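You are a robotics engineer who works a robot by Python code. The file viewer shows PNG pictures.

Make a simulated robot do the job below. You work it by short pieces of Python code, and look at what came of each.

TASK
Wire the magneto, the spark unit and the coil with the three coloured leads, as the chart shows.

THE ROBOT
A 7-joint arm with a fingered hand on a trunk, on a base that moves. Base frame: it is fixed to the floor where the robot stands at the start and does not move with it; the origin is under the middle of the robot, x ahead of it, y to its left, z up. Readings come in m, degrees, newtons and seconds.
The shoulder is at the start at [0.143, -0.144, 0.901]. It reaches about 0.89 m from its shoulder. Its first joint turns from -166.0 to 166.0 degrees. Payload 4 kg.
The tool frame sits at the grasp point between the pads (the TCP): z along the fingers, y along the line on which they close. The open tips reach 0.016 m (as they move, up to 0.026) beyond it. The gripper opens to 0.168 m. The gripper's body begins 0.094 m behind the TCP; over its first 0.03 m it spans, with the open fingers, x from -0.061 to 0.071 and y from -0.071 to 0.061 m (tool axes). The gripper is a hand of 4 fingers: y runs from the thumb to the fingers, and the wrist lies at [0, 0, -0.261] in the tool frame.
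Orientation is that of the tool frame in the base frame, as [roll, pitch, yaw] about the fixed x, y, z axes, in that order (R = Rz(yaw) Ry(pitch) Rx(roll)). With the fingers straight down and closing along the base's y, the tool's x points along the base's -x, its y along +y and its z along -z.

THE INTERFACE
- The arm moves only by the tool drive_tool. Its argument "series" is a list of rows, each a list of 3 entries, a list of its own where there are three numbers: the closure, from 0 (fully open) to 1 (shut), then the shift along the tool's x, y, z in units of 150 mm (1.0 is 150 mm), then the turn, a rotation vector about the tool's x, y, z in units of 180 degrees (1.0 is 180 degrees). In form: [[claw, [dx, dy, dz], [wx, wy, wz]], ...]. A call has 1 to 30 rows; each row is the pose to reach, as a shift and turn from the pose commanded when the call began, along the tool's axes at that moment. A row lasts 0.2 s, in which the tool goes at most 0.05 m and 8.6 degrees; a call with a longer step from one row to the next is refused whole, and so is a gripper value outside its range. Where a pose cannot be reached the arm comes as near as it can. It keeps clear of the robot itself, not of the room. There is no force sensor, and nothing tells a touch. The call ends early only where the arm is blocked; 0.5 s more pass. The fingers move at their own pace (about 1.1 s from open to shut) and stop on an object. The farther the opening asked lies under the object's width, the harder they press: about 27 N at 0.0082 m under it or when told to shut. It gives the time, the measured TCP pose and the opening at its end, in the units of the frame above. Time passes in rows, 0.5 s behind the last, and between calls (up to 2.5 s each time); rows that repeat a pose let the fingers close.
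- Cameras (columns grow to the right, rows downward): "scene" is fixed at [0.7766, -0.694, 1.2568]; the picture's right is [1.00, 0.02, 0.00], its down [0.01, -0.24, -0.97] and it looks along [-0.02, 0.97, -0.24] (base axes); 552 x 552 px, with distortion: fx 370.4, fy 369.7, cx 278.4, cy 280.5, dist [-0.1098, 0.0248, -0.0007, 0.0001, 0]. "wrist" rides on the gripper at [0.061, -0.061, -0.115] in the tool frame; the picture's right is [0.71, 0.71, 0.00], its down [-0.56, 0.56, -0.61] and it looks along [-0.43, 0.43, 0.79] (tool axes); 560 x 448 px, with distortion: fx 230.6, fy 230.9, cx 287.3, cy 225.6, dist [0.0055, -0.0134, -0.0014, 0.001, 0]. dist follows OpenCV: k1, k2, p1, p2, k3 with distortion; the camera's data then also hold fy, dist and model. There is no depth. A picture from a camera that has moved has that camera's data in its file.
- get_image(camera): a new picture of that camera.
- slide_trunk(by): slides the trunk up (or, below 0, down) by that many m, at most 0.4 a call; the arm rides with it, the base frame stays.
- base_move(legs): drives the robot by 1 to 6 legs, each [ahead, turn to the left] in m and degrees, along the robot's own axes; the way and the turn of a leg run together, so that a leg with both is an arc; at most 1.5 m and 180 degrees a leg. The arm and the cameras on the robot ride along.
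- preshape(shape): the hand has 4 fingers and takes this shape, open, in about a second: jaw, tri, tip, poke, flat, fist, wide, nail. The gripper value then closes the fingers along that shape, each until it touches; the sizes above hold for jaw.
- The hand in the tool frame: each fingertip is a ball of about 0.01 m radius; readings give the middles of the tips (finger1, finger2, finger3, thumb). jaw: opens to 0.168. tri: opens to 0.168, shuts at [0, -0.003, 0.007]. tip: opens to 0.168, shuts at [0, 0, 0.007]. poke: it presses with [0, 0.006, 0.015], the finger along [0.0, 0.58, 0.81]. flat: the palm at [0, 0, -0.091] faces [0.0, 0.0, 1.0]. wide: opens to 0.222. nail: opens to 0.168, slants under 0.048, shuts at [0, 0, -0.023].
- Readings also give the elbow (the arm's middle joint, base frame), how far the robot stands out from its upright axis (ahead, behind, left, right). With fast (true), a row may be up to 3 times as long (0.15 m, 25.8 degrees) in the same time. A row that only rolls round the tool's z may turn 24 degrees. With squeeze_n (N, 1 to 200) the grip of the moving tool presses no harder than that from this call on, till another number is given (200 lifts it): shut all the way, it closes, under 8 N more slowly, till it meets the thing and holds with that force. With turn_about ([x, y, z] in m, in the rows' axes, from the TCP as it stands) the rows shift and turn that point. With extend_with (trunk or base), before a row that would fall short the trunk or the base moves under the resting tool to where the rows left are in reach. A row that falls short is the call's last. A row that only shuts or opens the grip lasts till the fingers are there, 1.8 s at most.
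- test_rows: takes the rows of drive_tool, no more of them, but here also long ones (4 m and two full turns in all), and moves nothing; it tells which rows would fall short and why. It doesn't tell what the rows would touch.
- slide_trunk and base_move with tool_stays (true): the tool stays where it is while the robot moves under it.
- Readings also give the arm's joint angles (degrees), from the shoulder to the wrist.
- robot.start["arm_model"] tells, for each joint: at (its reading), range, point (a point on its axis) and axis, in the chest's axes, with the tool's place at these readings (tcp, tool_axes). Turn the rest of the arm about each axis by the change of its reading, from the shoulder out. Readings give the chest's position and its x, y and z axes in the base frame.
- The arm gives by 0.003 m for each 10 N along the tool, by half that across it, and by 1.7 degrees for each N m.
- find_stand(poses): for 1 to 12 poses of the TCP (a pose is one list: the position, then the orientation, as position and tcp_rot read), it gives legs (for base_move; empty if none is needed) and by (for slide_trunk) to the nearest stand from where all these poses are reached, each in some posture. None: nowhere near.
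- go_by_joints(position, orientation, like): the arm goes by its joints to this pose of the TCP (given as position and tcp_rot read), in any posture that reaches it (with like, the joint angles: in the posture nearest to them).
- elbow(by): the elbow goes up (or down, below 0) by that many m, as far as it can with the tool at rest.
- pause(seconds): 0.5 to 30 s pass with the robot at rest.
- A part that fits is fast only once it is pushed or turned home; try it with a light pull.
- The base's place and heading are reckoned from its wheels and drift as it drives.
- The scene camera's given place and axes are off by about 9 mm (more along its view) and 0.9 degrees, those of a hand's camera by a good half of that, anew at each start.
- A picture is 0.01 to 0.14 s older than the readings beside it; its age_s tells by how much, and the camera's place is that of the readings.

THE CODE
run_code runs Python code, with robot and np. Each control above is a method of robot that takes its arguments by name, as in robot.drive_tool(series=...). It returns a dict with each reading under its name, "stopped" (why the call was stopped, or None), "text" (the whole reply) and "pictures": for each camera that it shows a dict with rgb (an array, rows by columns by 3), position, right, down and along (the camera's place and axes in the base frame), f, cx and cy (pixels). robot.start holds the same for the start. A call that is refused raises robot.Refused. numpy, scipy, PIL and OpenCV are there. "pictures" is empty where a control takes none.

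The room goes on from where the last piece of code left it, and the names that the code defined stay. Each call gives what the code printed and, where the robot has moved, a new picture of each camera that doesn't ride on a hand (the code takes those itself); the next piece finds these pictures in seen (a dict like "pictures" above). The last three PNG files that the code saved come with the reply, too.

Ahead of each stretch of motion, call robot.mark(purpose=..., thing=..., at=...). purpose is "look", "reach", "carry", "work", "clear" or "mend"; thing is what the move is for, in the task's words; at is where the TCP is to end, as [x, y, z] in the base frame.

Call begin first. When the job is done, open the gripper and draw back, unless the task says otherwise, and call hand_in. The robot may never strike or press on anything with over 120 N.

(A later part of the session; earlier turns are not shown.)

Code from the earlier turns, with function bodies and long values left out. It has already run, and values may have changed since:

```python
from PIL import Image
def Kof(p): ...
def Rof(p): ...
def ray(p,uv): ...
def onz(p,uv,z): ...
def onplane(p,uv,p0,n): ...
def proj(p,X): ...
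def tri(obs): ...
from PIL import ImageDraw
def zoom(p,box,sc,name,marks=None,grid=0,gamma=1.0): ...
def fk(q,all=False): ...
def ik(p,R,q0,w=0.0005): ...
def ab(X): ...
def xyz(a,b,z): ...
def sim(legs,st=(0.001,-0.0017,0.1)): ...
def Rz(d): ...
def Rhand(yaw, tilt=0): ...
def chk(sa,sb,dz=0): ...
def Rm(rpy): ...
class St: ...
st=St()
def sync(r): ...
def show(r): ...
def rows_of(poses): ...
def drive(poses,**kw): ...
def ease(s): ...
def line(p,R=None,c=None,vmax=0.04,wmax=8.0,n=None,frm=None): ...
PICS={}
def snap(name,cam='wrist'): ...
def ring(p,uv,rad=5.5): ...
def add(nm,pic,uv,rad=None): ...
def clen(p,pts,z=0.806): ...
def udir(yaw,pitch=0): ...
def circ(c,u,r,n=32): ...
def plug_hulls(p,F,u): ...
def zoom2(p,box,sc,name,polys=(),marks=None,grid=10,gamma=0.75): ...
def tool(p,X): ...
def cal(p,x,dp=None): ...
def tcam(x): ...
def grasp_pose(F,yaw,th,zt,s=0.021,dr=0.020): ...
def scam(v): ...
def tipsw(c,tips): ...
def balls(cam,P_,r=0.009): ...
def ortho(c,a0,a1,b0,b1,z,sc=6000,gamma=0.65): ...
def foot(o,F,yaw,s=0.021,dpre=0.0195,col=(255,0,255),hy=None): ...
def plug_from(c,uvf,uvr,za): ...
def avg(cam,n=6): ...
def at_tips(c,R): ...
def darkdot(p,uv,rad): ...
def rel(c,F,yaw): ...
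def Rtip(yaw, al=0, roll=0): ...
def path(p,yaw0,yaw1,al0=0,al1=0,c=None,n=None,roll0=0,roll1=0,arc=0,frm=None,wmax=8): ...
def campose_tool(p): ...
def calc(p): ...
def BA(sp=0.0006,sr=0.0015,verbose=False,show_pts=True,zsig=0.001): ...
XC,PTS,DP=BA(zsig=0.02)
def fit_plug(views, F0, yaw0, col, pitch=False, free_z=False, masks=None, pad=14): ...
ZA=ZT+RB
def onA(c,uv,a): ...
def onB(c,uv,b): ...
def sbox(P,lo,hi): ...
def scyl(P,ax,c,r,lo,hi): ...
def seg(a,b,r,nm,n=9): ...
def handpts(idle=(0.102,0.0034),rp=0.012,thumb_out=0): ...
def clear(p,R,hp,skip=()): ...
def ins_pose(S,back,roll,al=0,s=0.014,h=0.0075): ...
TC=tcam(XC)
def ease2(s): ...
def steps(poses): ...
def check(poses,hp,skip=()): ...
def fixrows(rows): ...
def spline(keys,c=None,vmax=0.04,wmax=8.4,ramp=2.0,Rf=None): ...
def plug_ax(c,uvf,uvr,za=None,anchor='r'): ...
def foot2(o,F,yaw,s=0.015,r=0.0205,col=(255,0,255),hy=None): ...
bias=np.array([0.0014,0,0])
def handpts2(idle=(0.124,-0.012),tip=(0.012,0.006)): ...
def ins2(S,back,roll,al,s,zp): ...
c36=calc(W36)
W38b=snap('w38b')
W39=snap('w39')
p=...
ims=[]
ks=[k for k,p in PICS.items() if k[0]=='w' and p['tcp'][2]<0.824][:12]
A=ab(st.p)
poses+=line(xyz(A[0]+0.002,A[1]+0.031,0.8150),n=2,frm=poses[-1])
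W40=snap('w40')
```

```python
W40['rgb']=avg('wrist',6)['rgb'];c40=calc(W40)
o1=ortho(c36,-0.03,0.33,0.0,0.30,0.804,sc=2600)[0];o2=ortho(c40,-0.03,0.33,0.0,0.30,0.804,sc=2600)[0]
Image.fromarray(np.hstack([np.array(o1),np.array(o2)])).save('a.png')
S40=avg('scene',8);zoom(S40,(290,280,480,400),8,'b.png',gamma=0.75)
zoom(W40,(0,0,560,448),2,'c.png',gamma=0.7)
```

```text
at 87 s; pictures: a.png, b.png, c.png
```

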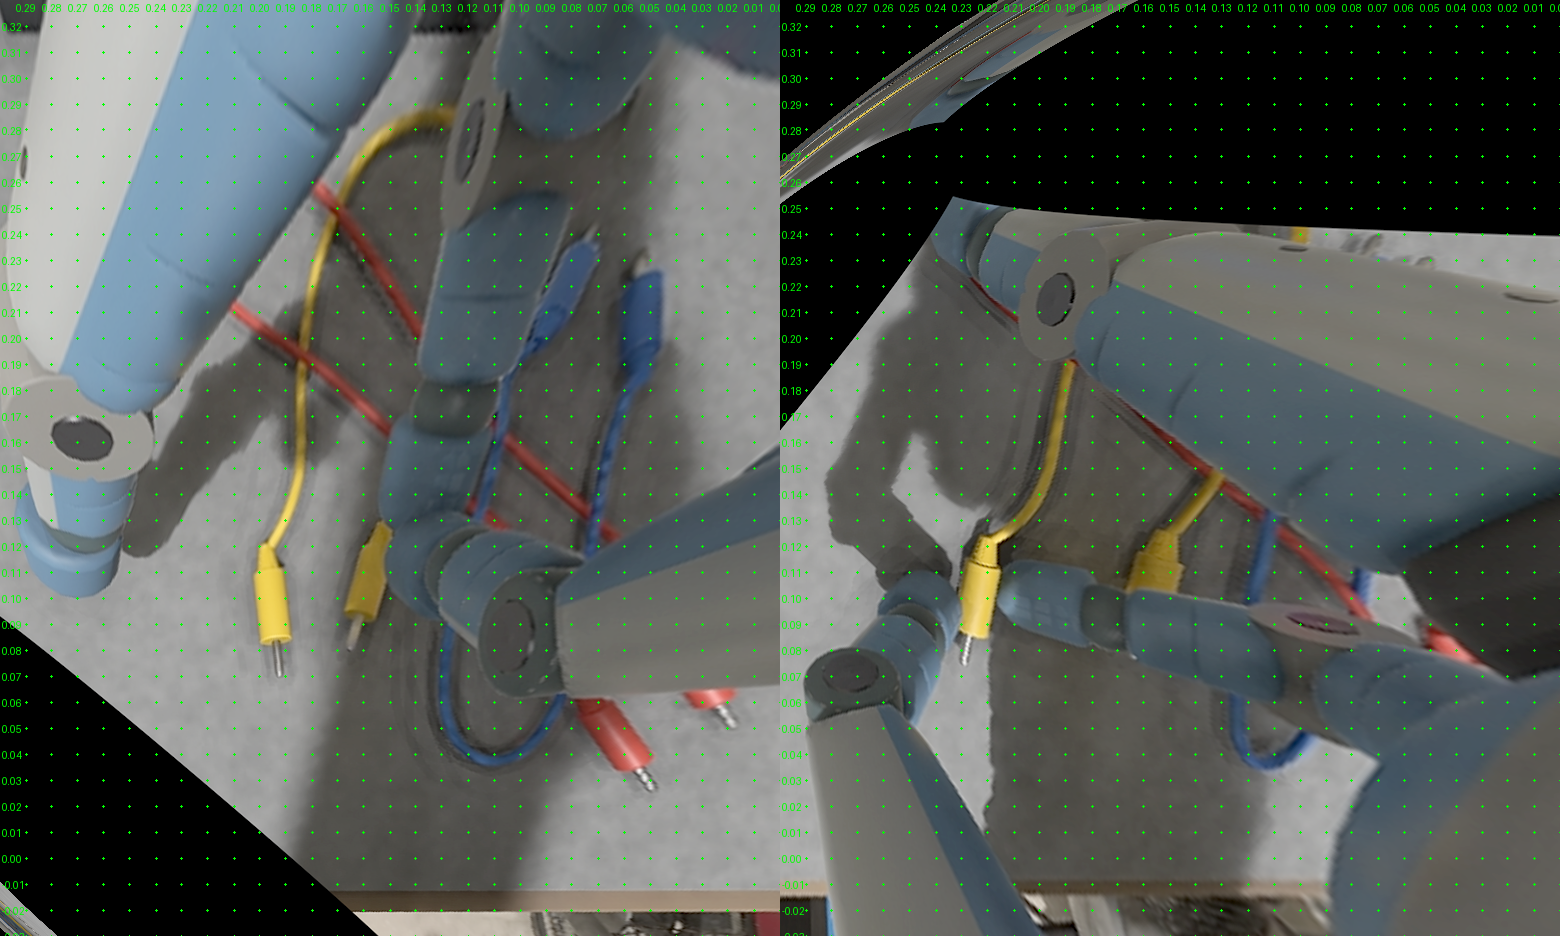

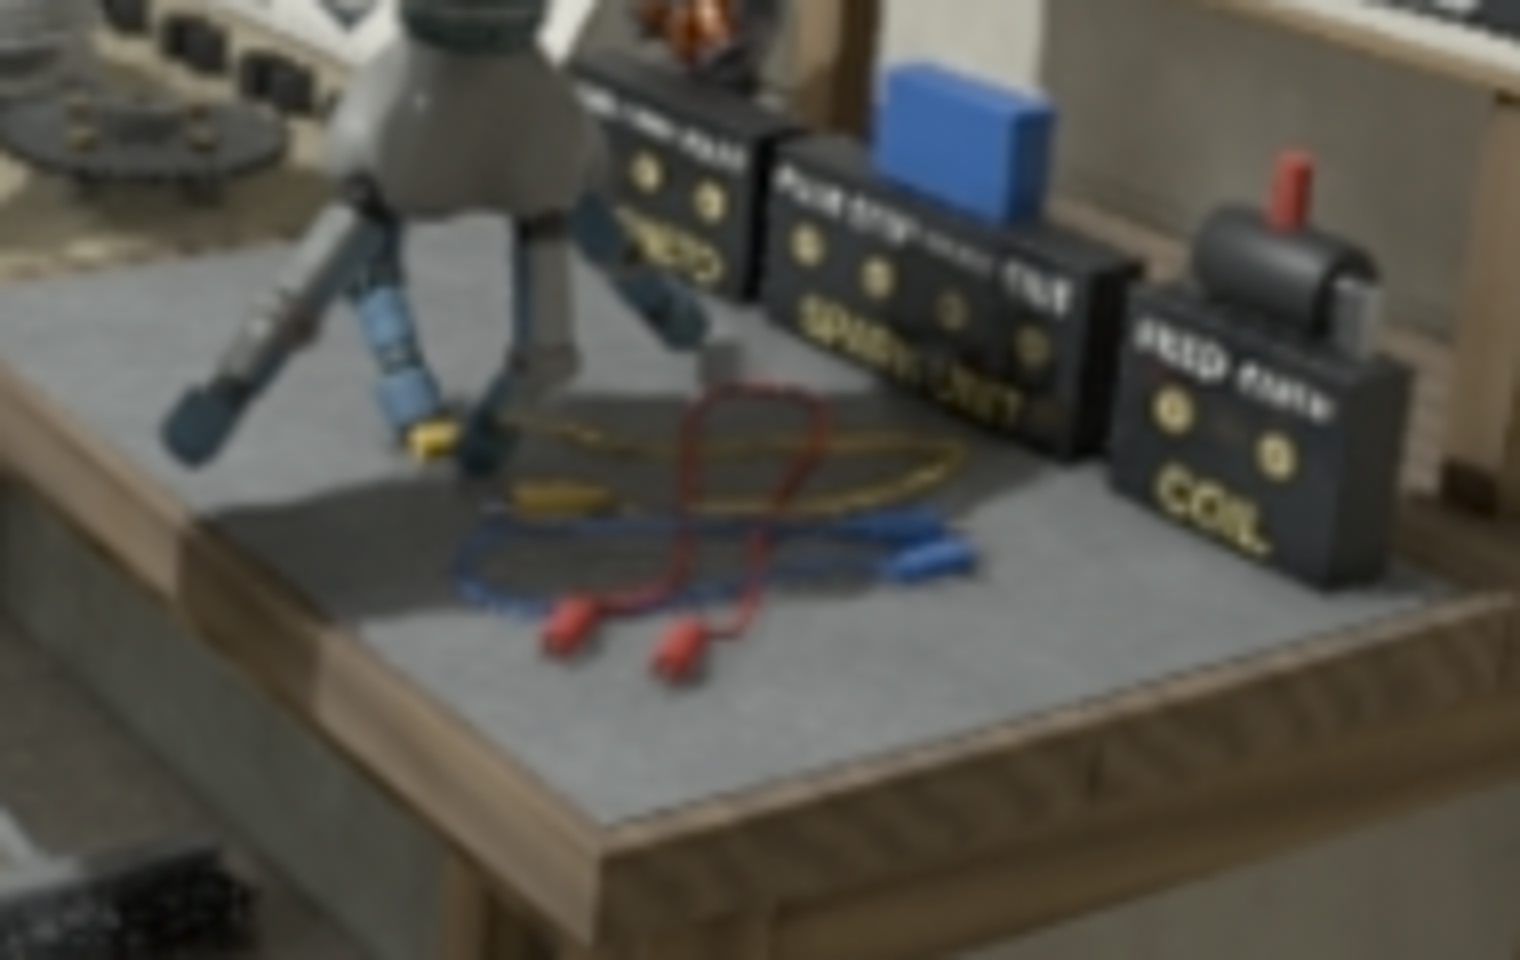

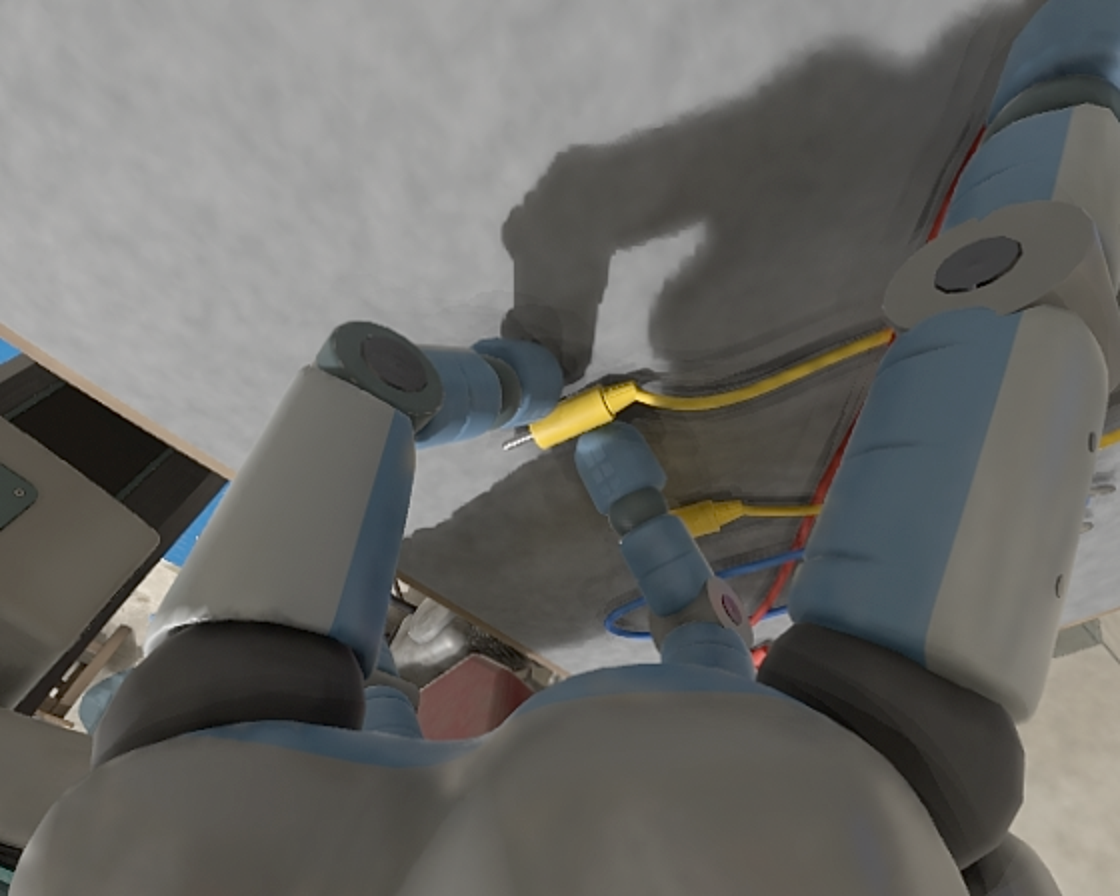

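```python
A=ab(st.p)
robot.mark(purpose='mend',thing='yellow lead, first plug',at=xyz(A[0]+0.005,A[1],0.85).tolist())
poses=[(xyz(A[0],A[1],0.8208),st.R,st.c)]
poses+=line(xyz(A[0]+0.008,A[1]+0.002,0.8208),Rtip(-128),n=7,frm=poses[-1])
poses+=line(xyz(A[0]+0.008,A[1]+0.002,0.826),Rtip(-134),0.88,n=1,frm=poses[-1])
poses+=line(xyz(A[0]+0.008,A[1]+0.002,0.848),Rtip(-146),0.88,n=3,frm=poses[-1])
steps(poses)
r=drive(poses)
r=robot.preshape(shape='nail');show(r);st.c=0.0
W41=snap('w41');W41['rgb']=avg('wrist',4)['rgb'];c41=calc(W41)
ortho(c41,-0.03,0.27,0.08,0.36,0.805,sc=3500)[0].save('a.png')
zoom(W41,(0,0,560,448),2,'b.png',gamma=0.7)
```

```text
max step 0.0104 9.7
t 89.5 stopped None pos [0.9835 0.4082 0.8471] ab [0.1109 0.2288 0.8471] rot [-179.8, 0.0, 58.3] w 0.0203
  q [77.8, -78.2, 12.1, 109.7, -0.3, 58.3, 56.7] tips [[0.1234, -0.0003, -0.0122], [-0.0003, 0.0186, 0.0057], [-0.1234, -0.0008, -0.0128], [0.0006, -0.019, 0.0066]]
  err mm [-0.7  0.2 -0.9] deg [ 0.1   0.17 -0.1 ]
t 90.4 stopped None pos [0.9835 0.408  0.8469] ab [0.1108 0.2286 0.8469] rot [-179.8, 0.0, 58.4] w 0.1681
  q [77.7, -78.2, 12.1, 109.7, -0.3, 58.3, 56.6] tips [[0.1239, 0.0001, -0.0119], [0.0011, 0.0909, 0.0083], [-0.1238, -0.0003, -0.0114], [-0.0006, -0.0918, 0.007]]
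at 90 s; pictures: scene, a.png, b.png
```

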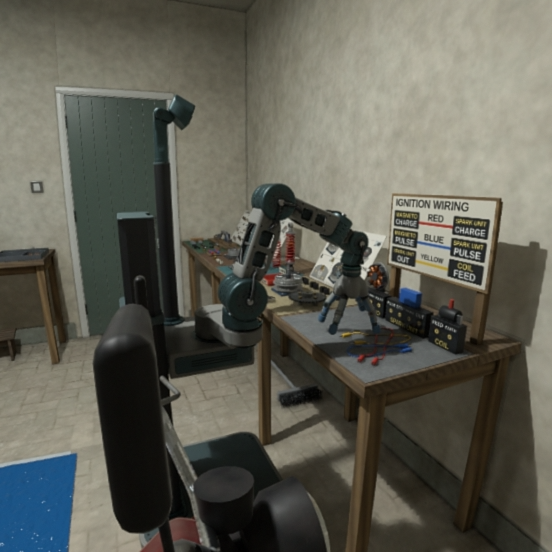

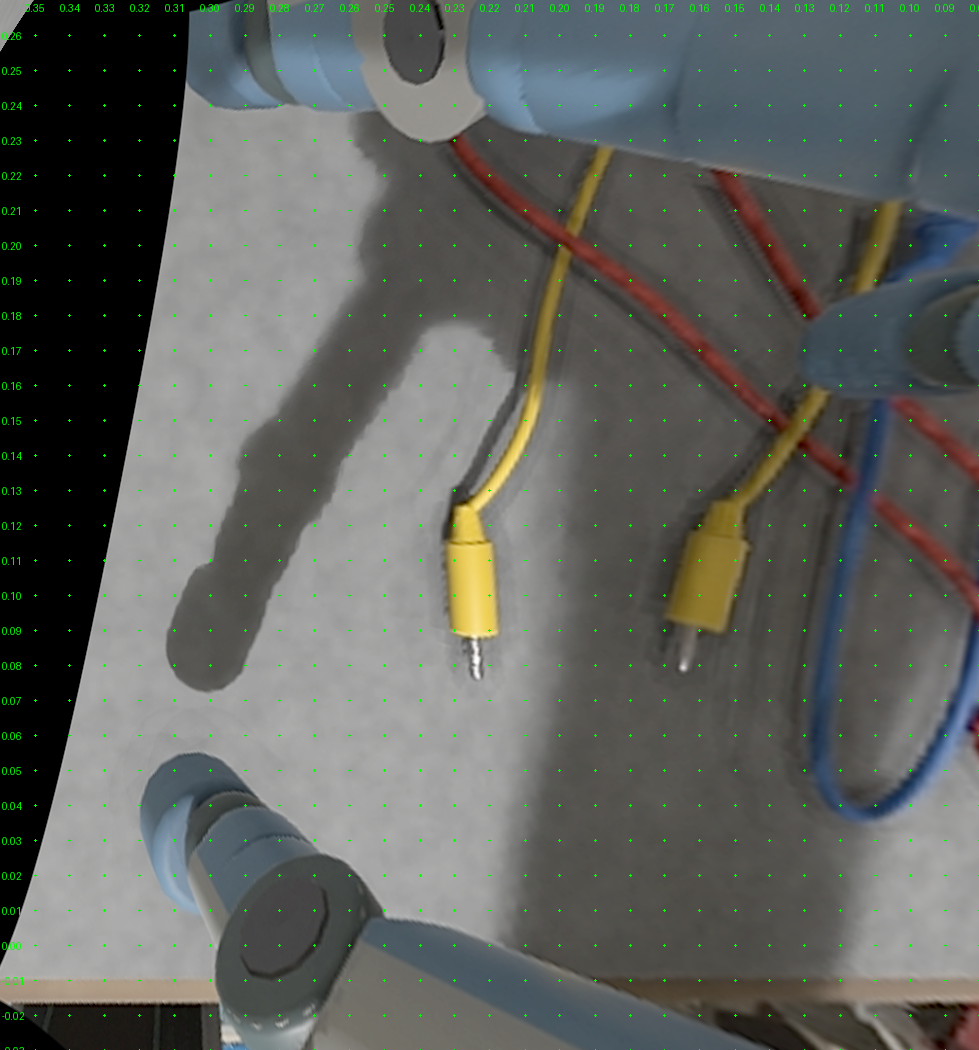

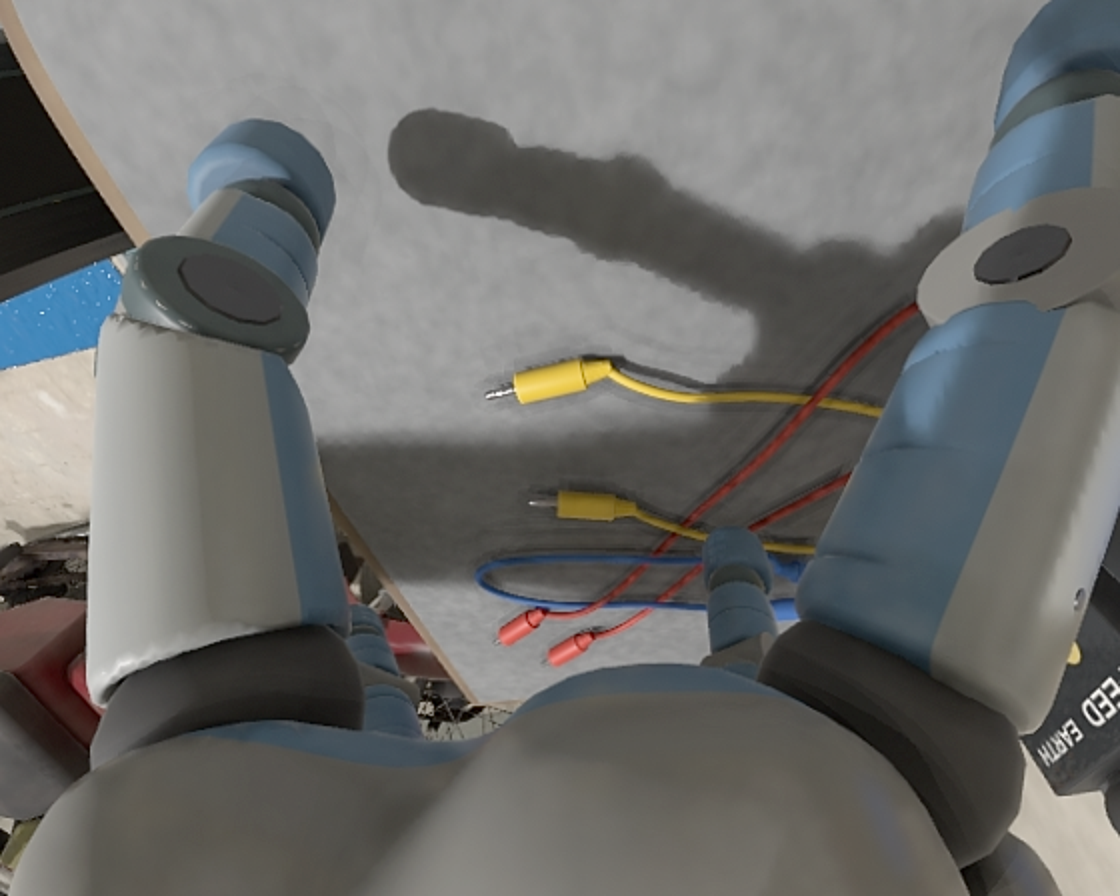

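```python
Fy1=xyz(0.0888,0.2245,ZA);yy1=-176.5
pg=Fy1-0.016*udir(yy1)+bias*0.7;A=ab(pg);print(A)
robot.mark(purpose='reach',thing='yellow lead, first plug',at=[float(pg[0]),float(pg[1]),0.788])
A0=ab(st.p)
poses=spline([(0,A0[0],A0[1],A0[2],-146,0,0,0.0),(0.5,A[0],A[1],.842,-160,0,0,0.75),(0.75,A[0],A[1],.828,-165,0,0,0.885),(1,A[0],A[1],.808,-165,0,0,0.885)],vmax=0.012)
poses+=line(xyz(A[0],A[1],0.7925),n=4,frm=poses[-1])
print([(round(p[0][2],4),round(float(p[2]),2)) for p in poses])
r=drive(poses,squeeze_n=5)
W42=snap('w42');zoom(W42,(200,160,400,360),4.5,'a.png',gamma=0.7)
print((W42['tcp']+W42['tips']@W42['Rt'].T)[:,2])
```

```text
[0.1057 0.2251 0.806 ]
[(np.float64(0.8479), 0.12), (np.float64(0.8463), 0.46), (np.float64(0.8407), 0.78), (np.float64(0.83), 0.88), (np.float64(0.819), 0.89), (np.float64(0.8108), 0.89), (np.float64(0.808), 0.89), (np.float64(0.8054), 0.89), (np.float64(0.8002), 0.89), (np.float64(0.7951), 0.89), (np.float64(0.7925), 0.89)]
t 93.1 stopped None pos [0.9828 0.4057 0.8106] ab [0.1093 0.2268 0.8106] rot [174.9, -1.0, 39.3] w 0.069
  q [75.9, -80.9, 13.4, 116.9, 7.1, 47.7, 74.9] tips [[0.1239, 0.0001, -0.0119], [0.0, 0.0712, 0.0028], [-0.1242, -0.0003, -0.0125], [0.0007, -0.0216, -0.0236]]
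  err mm [ 2.6  3.1 18.1] deg [-3.31 -4.01 -0.14]
[0.8246 0.8141 0.8209 0.8322]
at 93 s; pictures: scene, a.png
```

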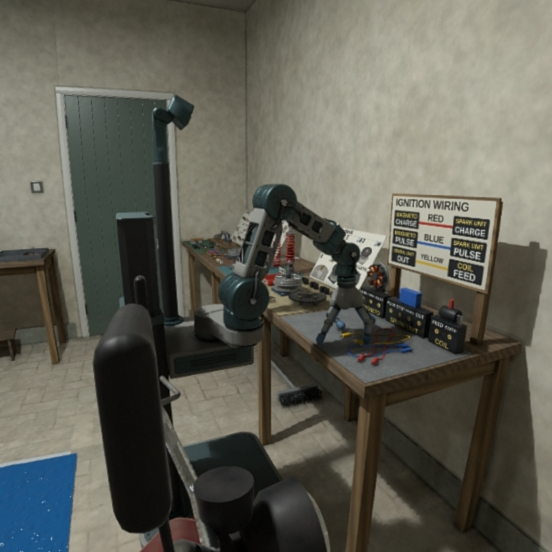

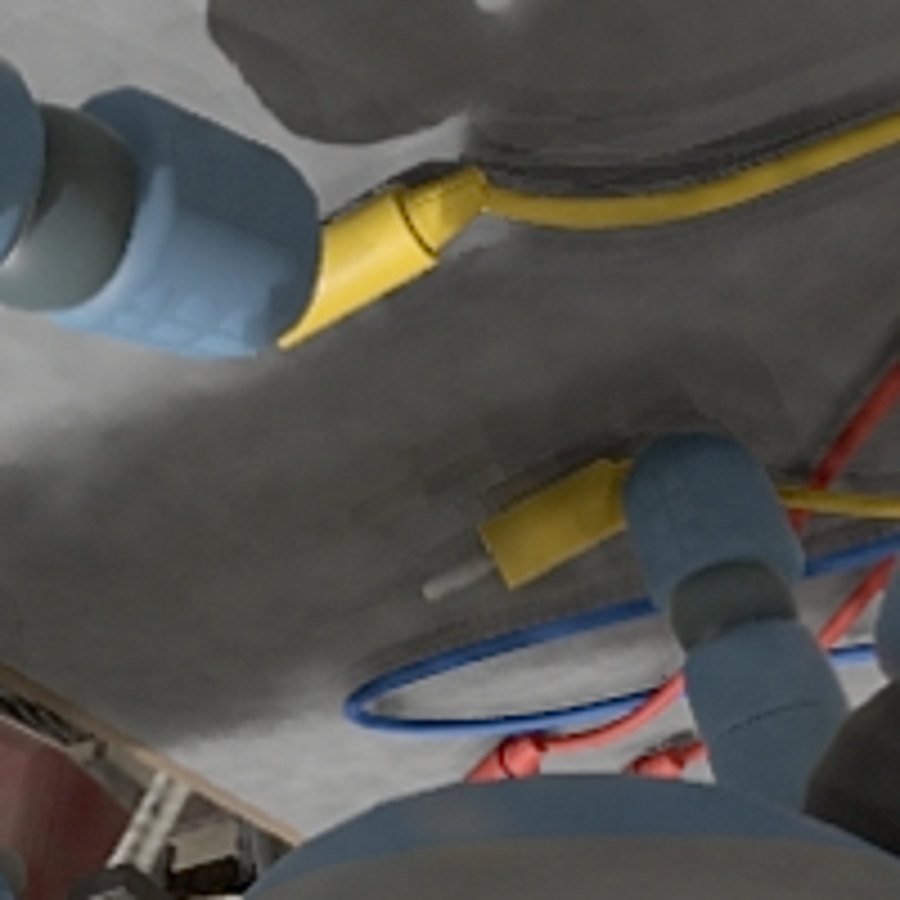

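```python
A=ab(st.p)
robot.mark(purpose='mend',thing='yellow lead, first plug',at=xyz(A[0],A[1],0.835).tolist())
poses=[(xyz(A[0],A[1],0.812),st.R,st.c),(xyz(A[0],A[1],0.832),st.R,st.c),(xyz(A[0],A[1],0.838),st.R,st.c)]
r=drive(poses,squeeze_n=10)
W43=snap('w43');c43=calc(W43);zoom(W43,(0,0,560,448),2,'a.png',gamma=0.7)
print((W43['tcp']+W43['tips']@W43['Rt'].T)[:,2])
```

```text
t 94.3 stopped None pos [0.977  0.4029 0.8392] ab [0.1028 0.2267 0.8392] rot [-179.9, -0.1, 39.1] w 0.0385
  q [76.3, -76.1, 10.7, 113.6, -0.2, 55.7, 75.2] tips [[0.1169, 0.0004, -0.0068], [-0.0009, 0.0359, -0.0078], [-0.1183, 0.0006, -0.0082], [0.0007, -0.0167, -0.0239]]
  err mm [-3.2  0.3  1.2] deg [ 0.14 -0.01 -0.3 ]
[0.8462 0.8469 0.8472 0.8631]
at 94 s; pictures: scene, a.png
```

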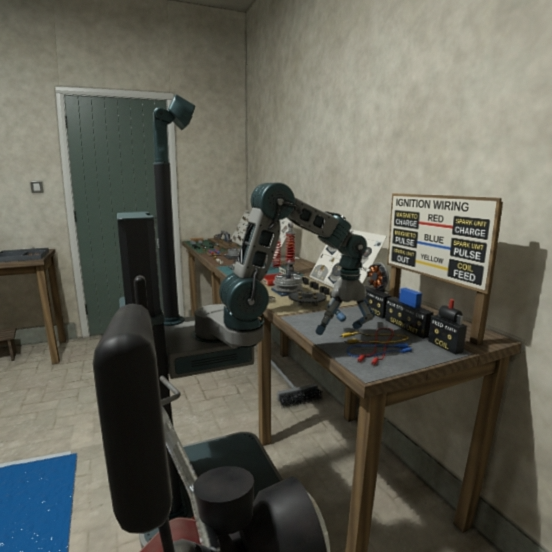

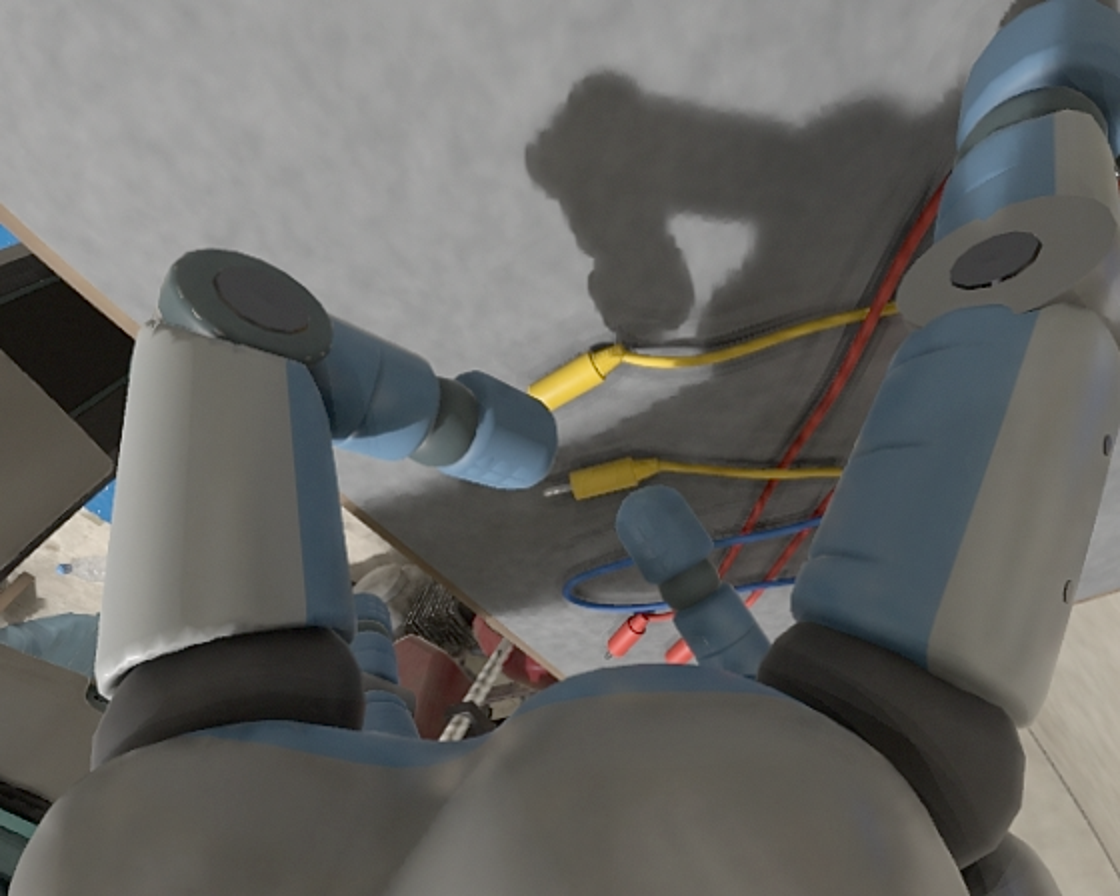

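```python
A=ab(st.p)
robot.mark(purpose='reach',thing='yellow lead, first plug',at=xyz(A[0],A[1],0.788).tolist())
r=drive(line(xyz(A[0],A[1],0.820),n=3))
W44=snap('w44');zoom(W44,(200,160,400,360),4.5,'a.png',gamma=0.7)
print((W44['tcp']+W44['tips']@W44['Rt'].T)[:,2])
```

```text
t 95.6 stopped None pos [0.9782 0.4033 0.8204] ab [0.1041 0.2265 0.8204] rot [-179.8, -0.1, 39.1] w 0.0212
  q [76.2, -75.9, 12.9, 114.8, -0.3, 52.4, 75.2] tips [[0.1218, 0.0001, -0.0123], [0.0008, 0.0184, -0.0247], [-0.1224, -0.0007, -0.0123], [0.0, -0.0176, -0.025]]
  err mm [-2.   0.7  0.4] deg [ 0.22  0.05 -0.3 ]
[0.8329 0.845  0.8325 0.8455]
at 96 s; pictures: scene, a.png
```

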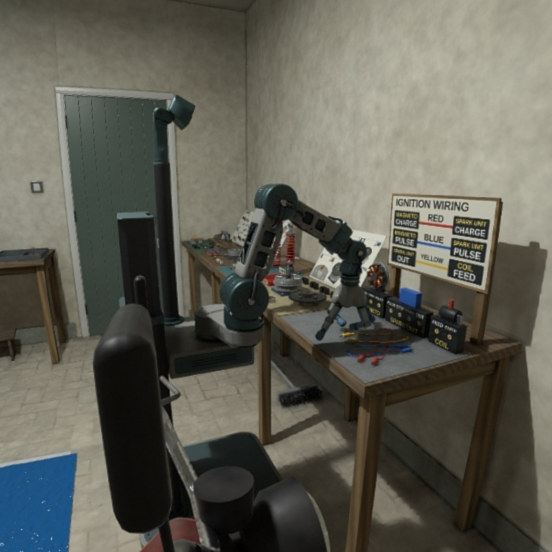

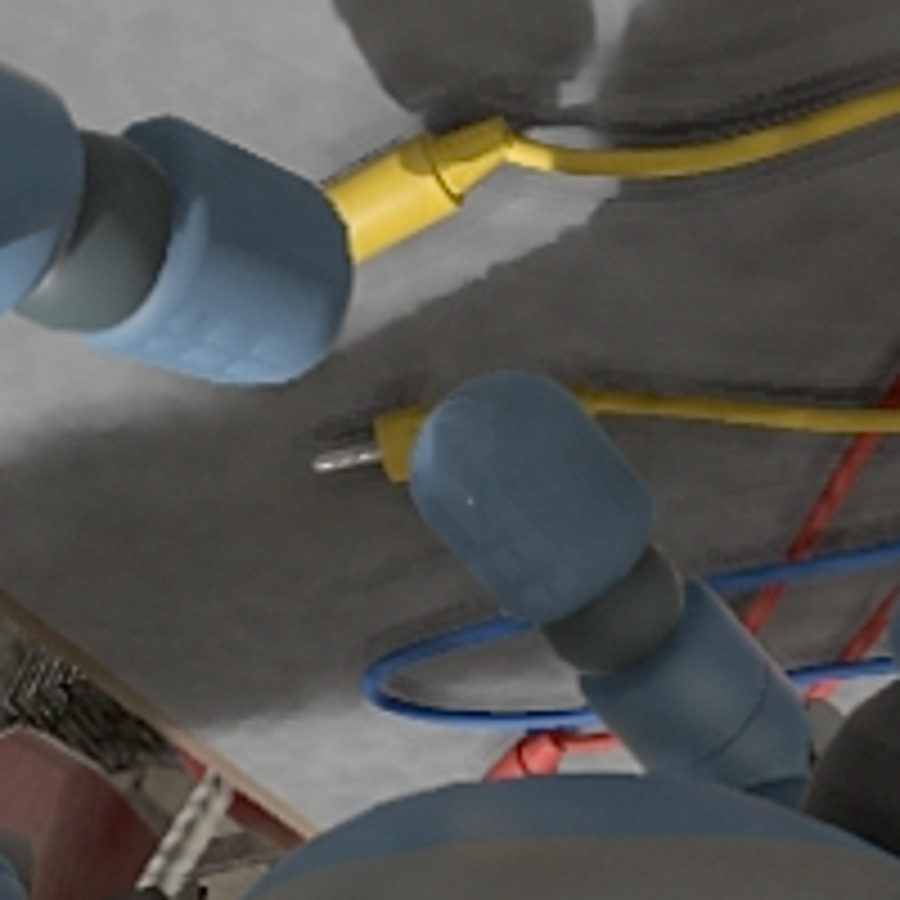

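```python
A=ab(st.p)
r=drive(line(xyz(A[0],A[1],0.791),n=5))
W45=snap('w45');zoom(W45,(200,160,400,360),4.5,'a.png',gamma=0.7)
print((W45['tcp']+W45['tips']@W45['Rt'].T)[:,2])
```

```text
t 97.0 stopped None pos [0.9791 0.4021 0.7951] ab [0.1044 0.2251 0.7951] rot [-179.9, -0.2, 39.0] w 0.0191
  q [78.8, -78.7, 17.1, 114.7, -0.3, 48.0, 75.5] tips [[0.1246, -0.0004, -0.0137], [0.0001, 0.0191, -0.0221], [-0.1257, 0.0003, -0.0143], [-0.0004, -0.0191, -0.0226]]
  err mm [-1.1 -0.5  4.1] deg [ 0.2  -0.09 -0.4 ]
[0.8092 0.8172 0.809  0.8177]
at 97 s; pictures: scene, a.png
```

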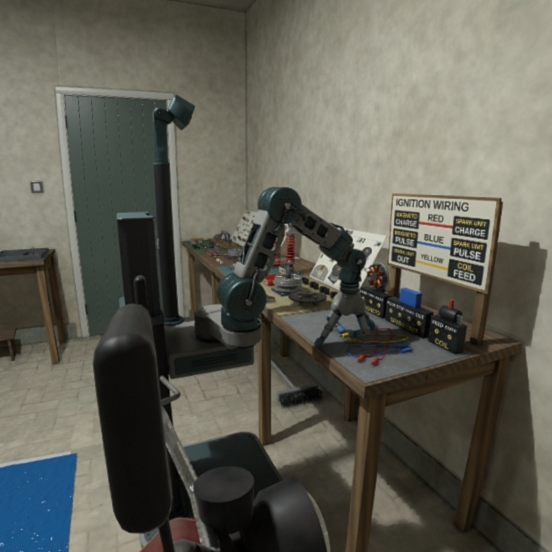

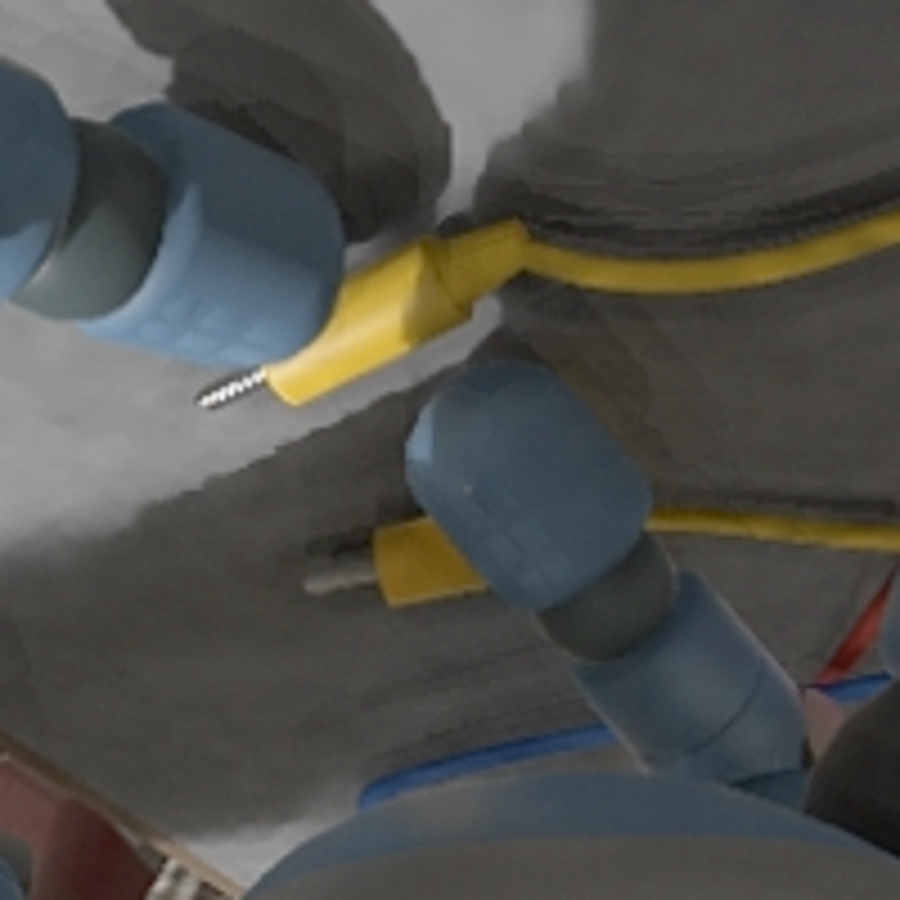

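```python
A=ab(st.p)
r=drive(line(xyz(A[0],A[1],0.781),n=3),squeeze_n=5)
W46=snap('w46');zoom(W46,(200,160,400,360),4.5,'a.png',gamma=0.7)
print((W46['tcp']+W46['tips']@W46['Rt'].T)[:,2])
```

```text
t 98.1 stopped None pos [0.9769 0.4023 0.7903] ab [0.1025 0.2262 0.7903] rot [-180.0, -0.7, 39.1] w 0.0191
  q [79.1, -79.0, 17.3, 115.7, -0.4, 46.4, 75.6] tips [[0.1277, 0.0004, -0.0154], [0.0001, 0.0191, -0.0221], [-0.1285, -0.0008, -0.0176], [-0.0004, -0.0191, -0.0226]]
  err mm [-3.3 -0.3  9.3] deg [ 0.44 -0.54 -0.3 ]
[0.8073 0.8124 0.8063 0.8129]
at 98 s; pictures: scene, a.png
```

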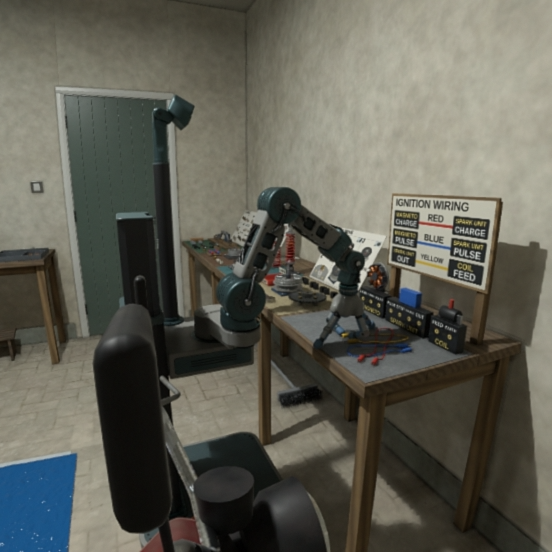

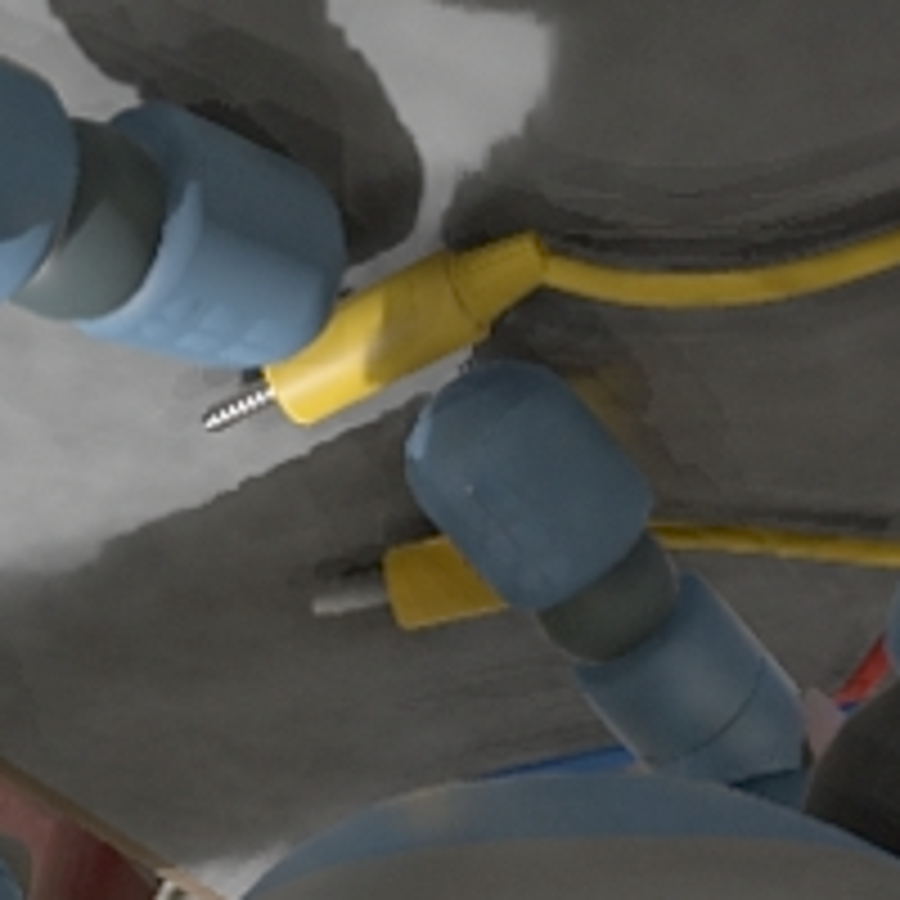

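```python
A=ab(st.p);p=xyz(A[0],A[1],0.7785)
r=drive([(p,st.R,st.c),(p,st.R,1.0),(p,st.R,1.0)],squeeze_n=5)
W47=snap('w47');zoom(W47,(200,160,400,360),4.5,'a.png',gamma=0.7)
print((W47['tcp']+W47['tips']@W47['Rt'].T)[:,2])
```

```text
t 99.8 stopped None pos [0.9785 0.4028 0.7882] ab [0.1041 0.226  0.7882] rot [180.0, -1.2, 38.9] w 0.0067
  q [79.3, -79.1, 17.3, 115.9, -0.5, 45.6, 75.7] tips [[0.1279, -0.0004, -0.0175], [-0.0001, 0.0132, -0.0232], [-0.1309, 0.0002, -0.0205], [0.0, -0.0116, -0.0242]]
  err mm [-1.7  0.2  9.7] deg [ 0.76 -0.93 -0.5 ]
[0.8084 0.8114 0.806  0.8124]
at 100 s; pictures: scene, a.png
```

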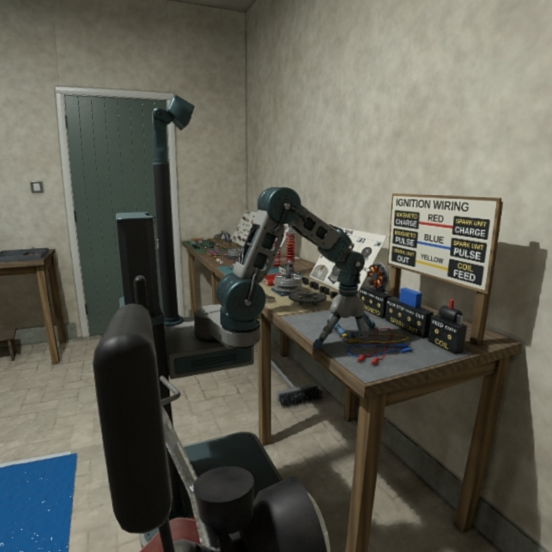

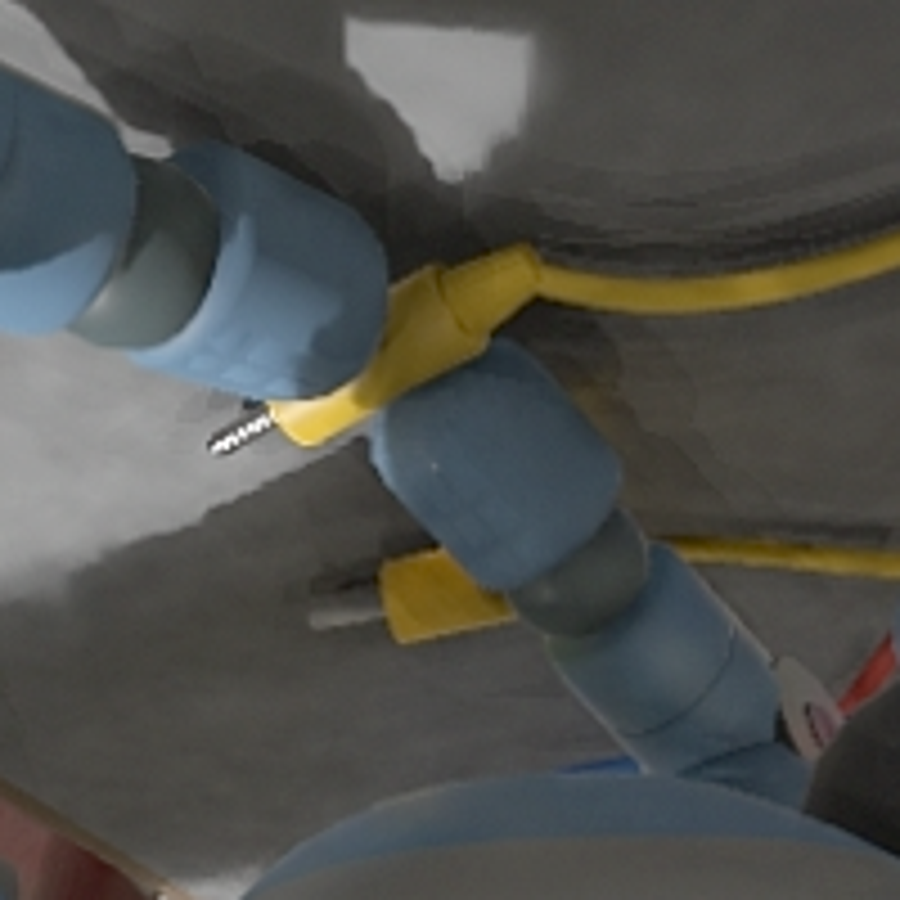

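```python
A=ab(st.p);p=xyz(A[0],A[1],0.7725)
r=drive([(st.p.copy(),st.R,0.9),((st.p+p)/2,st.R,0.9),(p,st.R,0.9)])
W48=snap('w48');zoom(W48,(200,160,400,360),4.5,'a.png',gamma=0.7)
print((W48['tcp']+W48['tips']@W48['Rt'].T)[:,2])
```

```text
t 101.5 stopped None pos [0.9766 0.402  0.7869] ab [0.1021 0.226  0.7869] rot [-179.9, -1.0, 39.0] w 0.0179
  q [79.0, -78.8, 17.8, 115.8, -0.5, 45.5, 75.6] tips [[0.1292, 0.0003, -0.0191], [0.0004, 0.0165, -0.0247], [-0.1326, -0.0003, -0.0222], [-0.0005, -0.0178, -0.0252]]
  err mm [-3.6 -0.6 14.4] deg [ 0.71 -0.71 -0.4 ]
[0.8083 0.8116 0.8068 0.8121]
at 101 s; pictures: scene, a.png
```

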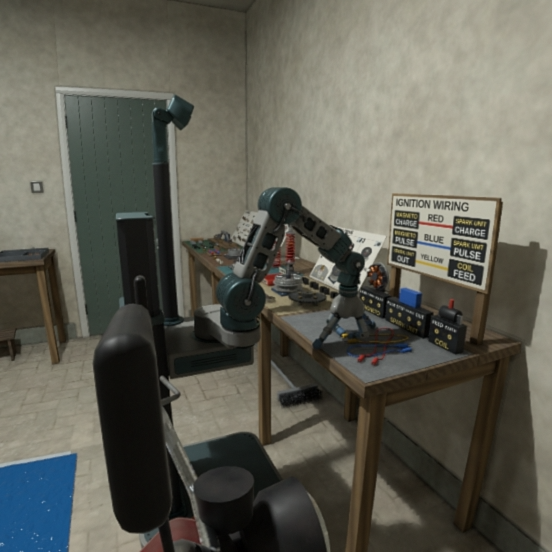

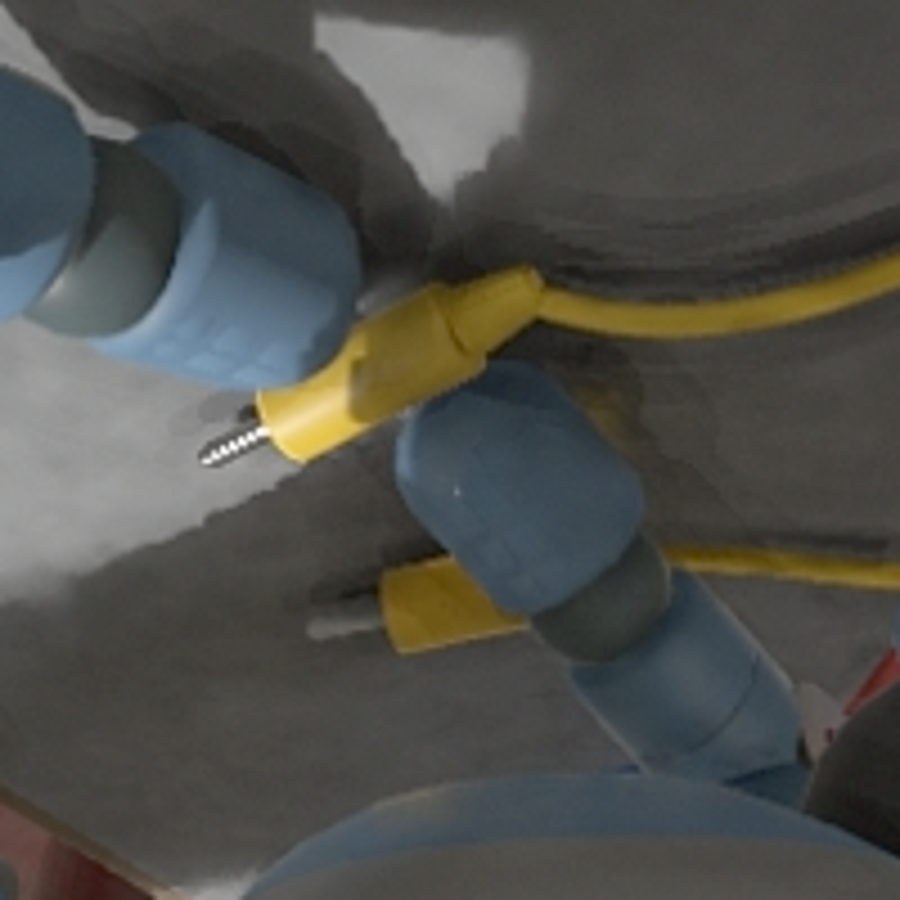

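```python
A=ab(st.p);P_=lambda z:xyz(A[0],A[1],z)
robot.mark(purpose='carry',thing='yellow lead, first plug',at=P_(0.825).tolist())
poses=[(P_(0.7775),st.R,0.9),(P_(0.7775),st.R,1.0),(P_(0.7775),st.R,1.0)]+[(P_(z),st.R,1.0) for z in (0.783,0.790,0.797,0.805,0.813,0.820,0.825)]
r=drive(poses,squeeze_n=5)
W49=snap('w49');zoom(W49,(200,160,400,360),4.5,'a.png',gamma=0.7)
print((W49['tcp']+W49['tips']@W49['Rt'].T)[:,2])
```

```text
t 104.0 stopped None pos [0.9794 0.4019 0.8268] ab [0.1046 0.2248 0.8268] rot [-179.8, -0.1, 39.0] w 0.0091
  q [77.3, -77.1, 12.9, 113.4, -0.3, 53.8, 75.3] tips [[0.1056, -0.0001, 0.0005], [-0.0003, 0.0139, -0.0242], [-0.1115, 0.0004, -0.0015], [-0.0001, -0.0124, -0.0243]]
  err mm [-0.8 -0.7  1.8] deg [ 0.22  0.05 -0.4 ]
[0.8265 0.851  0.8281 0.8511]
at 104 s; pictures: scene, a.png
```

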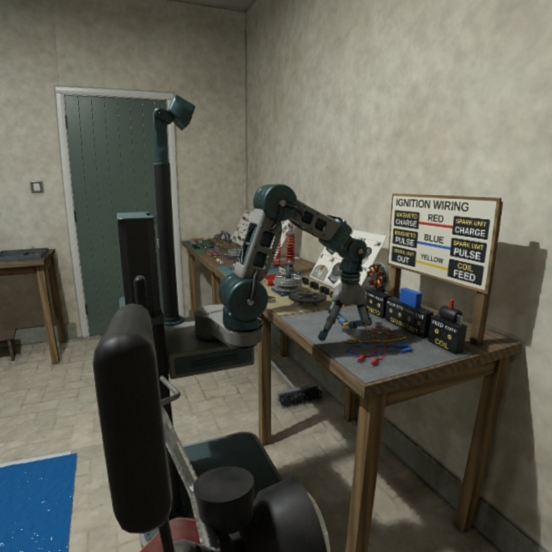

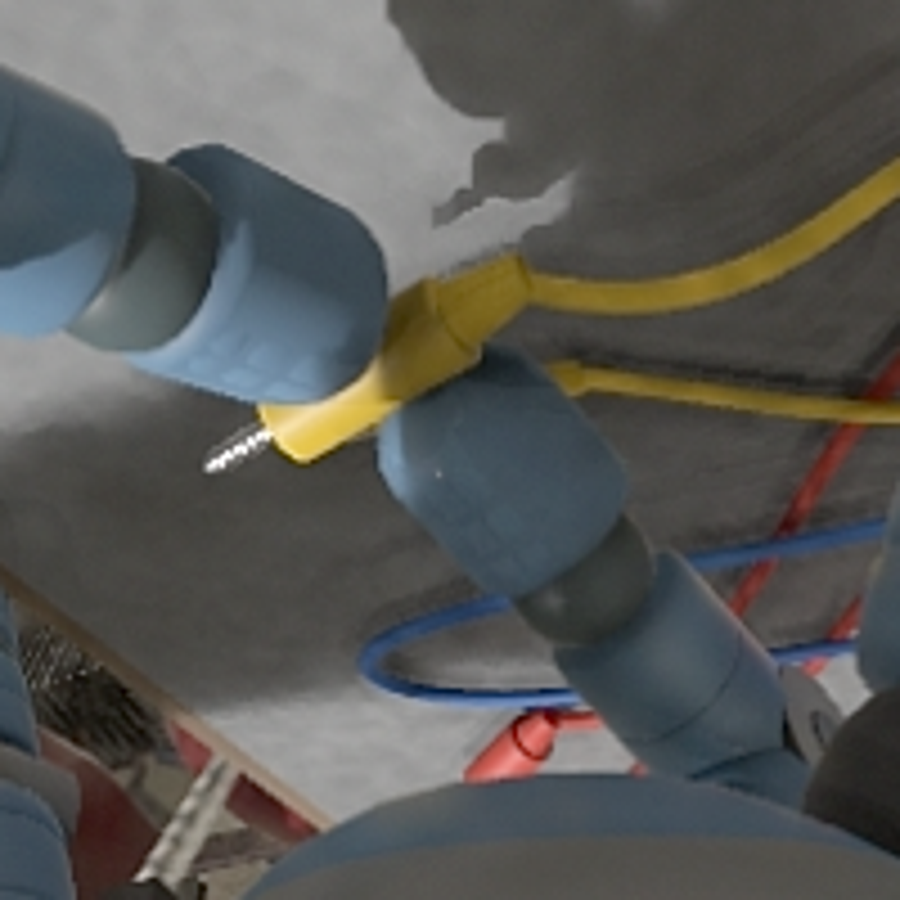

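```python
W49['rgb']=avg('wrist',8)['rgb']
print({k:(np.round(v,4) if k!='dist' else v) for k,v in TC.items() if k!='rgb'})
c48=calc(W48)
bx=(235,205,335,280)
zoom(W48,bx,10,'a.png',grid=10,gamma=0.8);zoom(W49,bx,10,'b.png',grid=10,gamma=0.8)
```

```text
Traceback (most recent call last):
  File "code89", line 2, in <module>
    print({k:(np.round(v,4) if k!='dist' else v) for k,v in TC.items() if k!='rgb'})
              ~~~~~~~~^^^^^
numpy._core._exceptions._UFuncNoLoopError: ufunc 'multiply' did not contain a loop with signature matching types (dtype('<U6'), dtype('float64')) -> None
at 104 s; pictures: none, as the robot has not moved
```

```python
print(TC['position'],XC)
c48=calc(W48)
bx=(235,205,335,280)
zoom(W48,bx,10,'a.png',grid=10,gamma=0.8);zoom(W49,bx,10,'b.png',grid=10,gamma=0.8)
```

```text
[ 0.0593 -0.0565 -0.1116] [-0.0018  0.0046  0.0034 -0.0044 -0.0005  0.0014]
at 104 s; pictures: a.png, b.png
```

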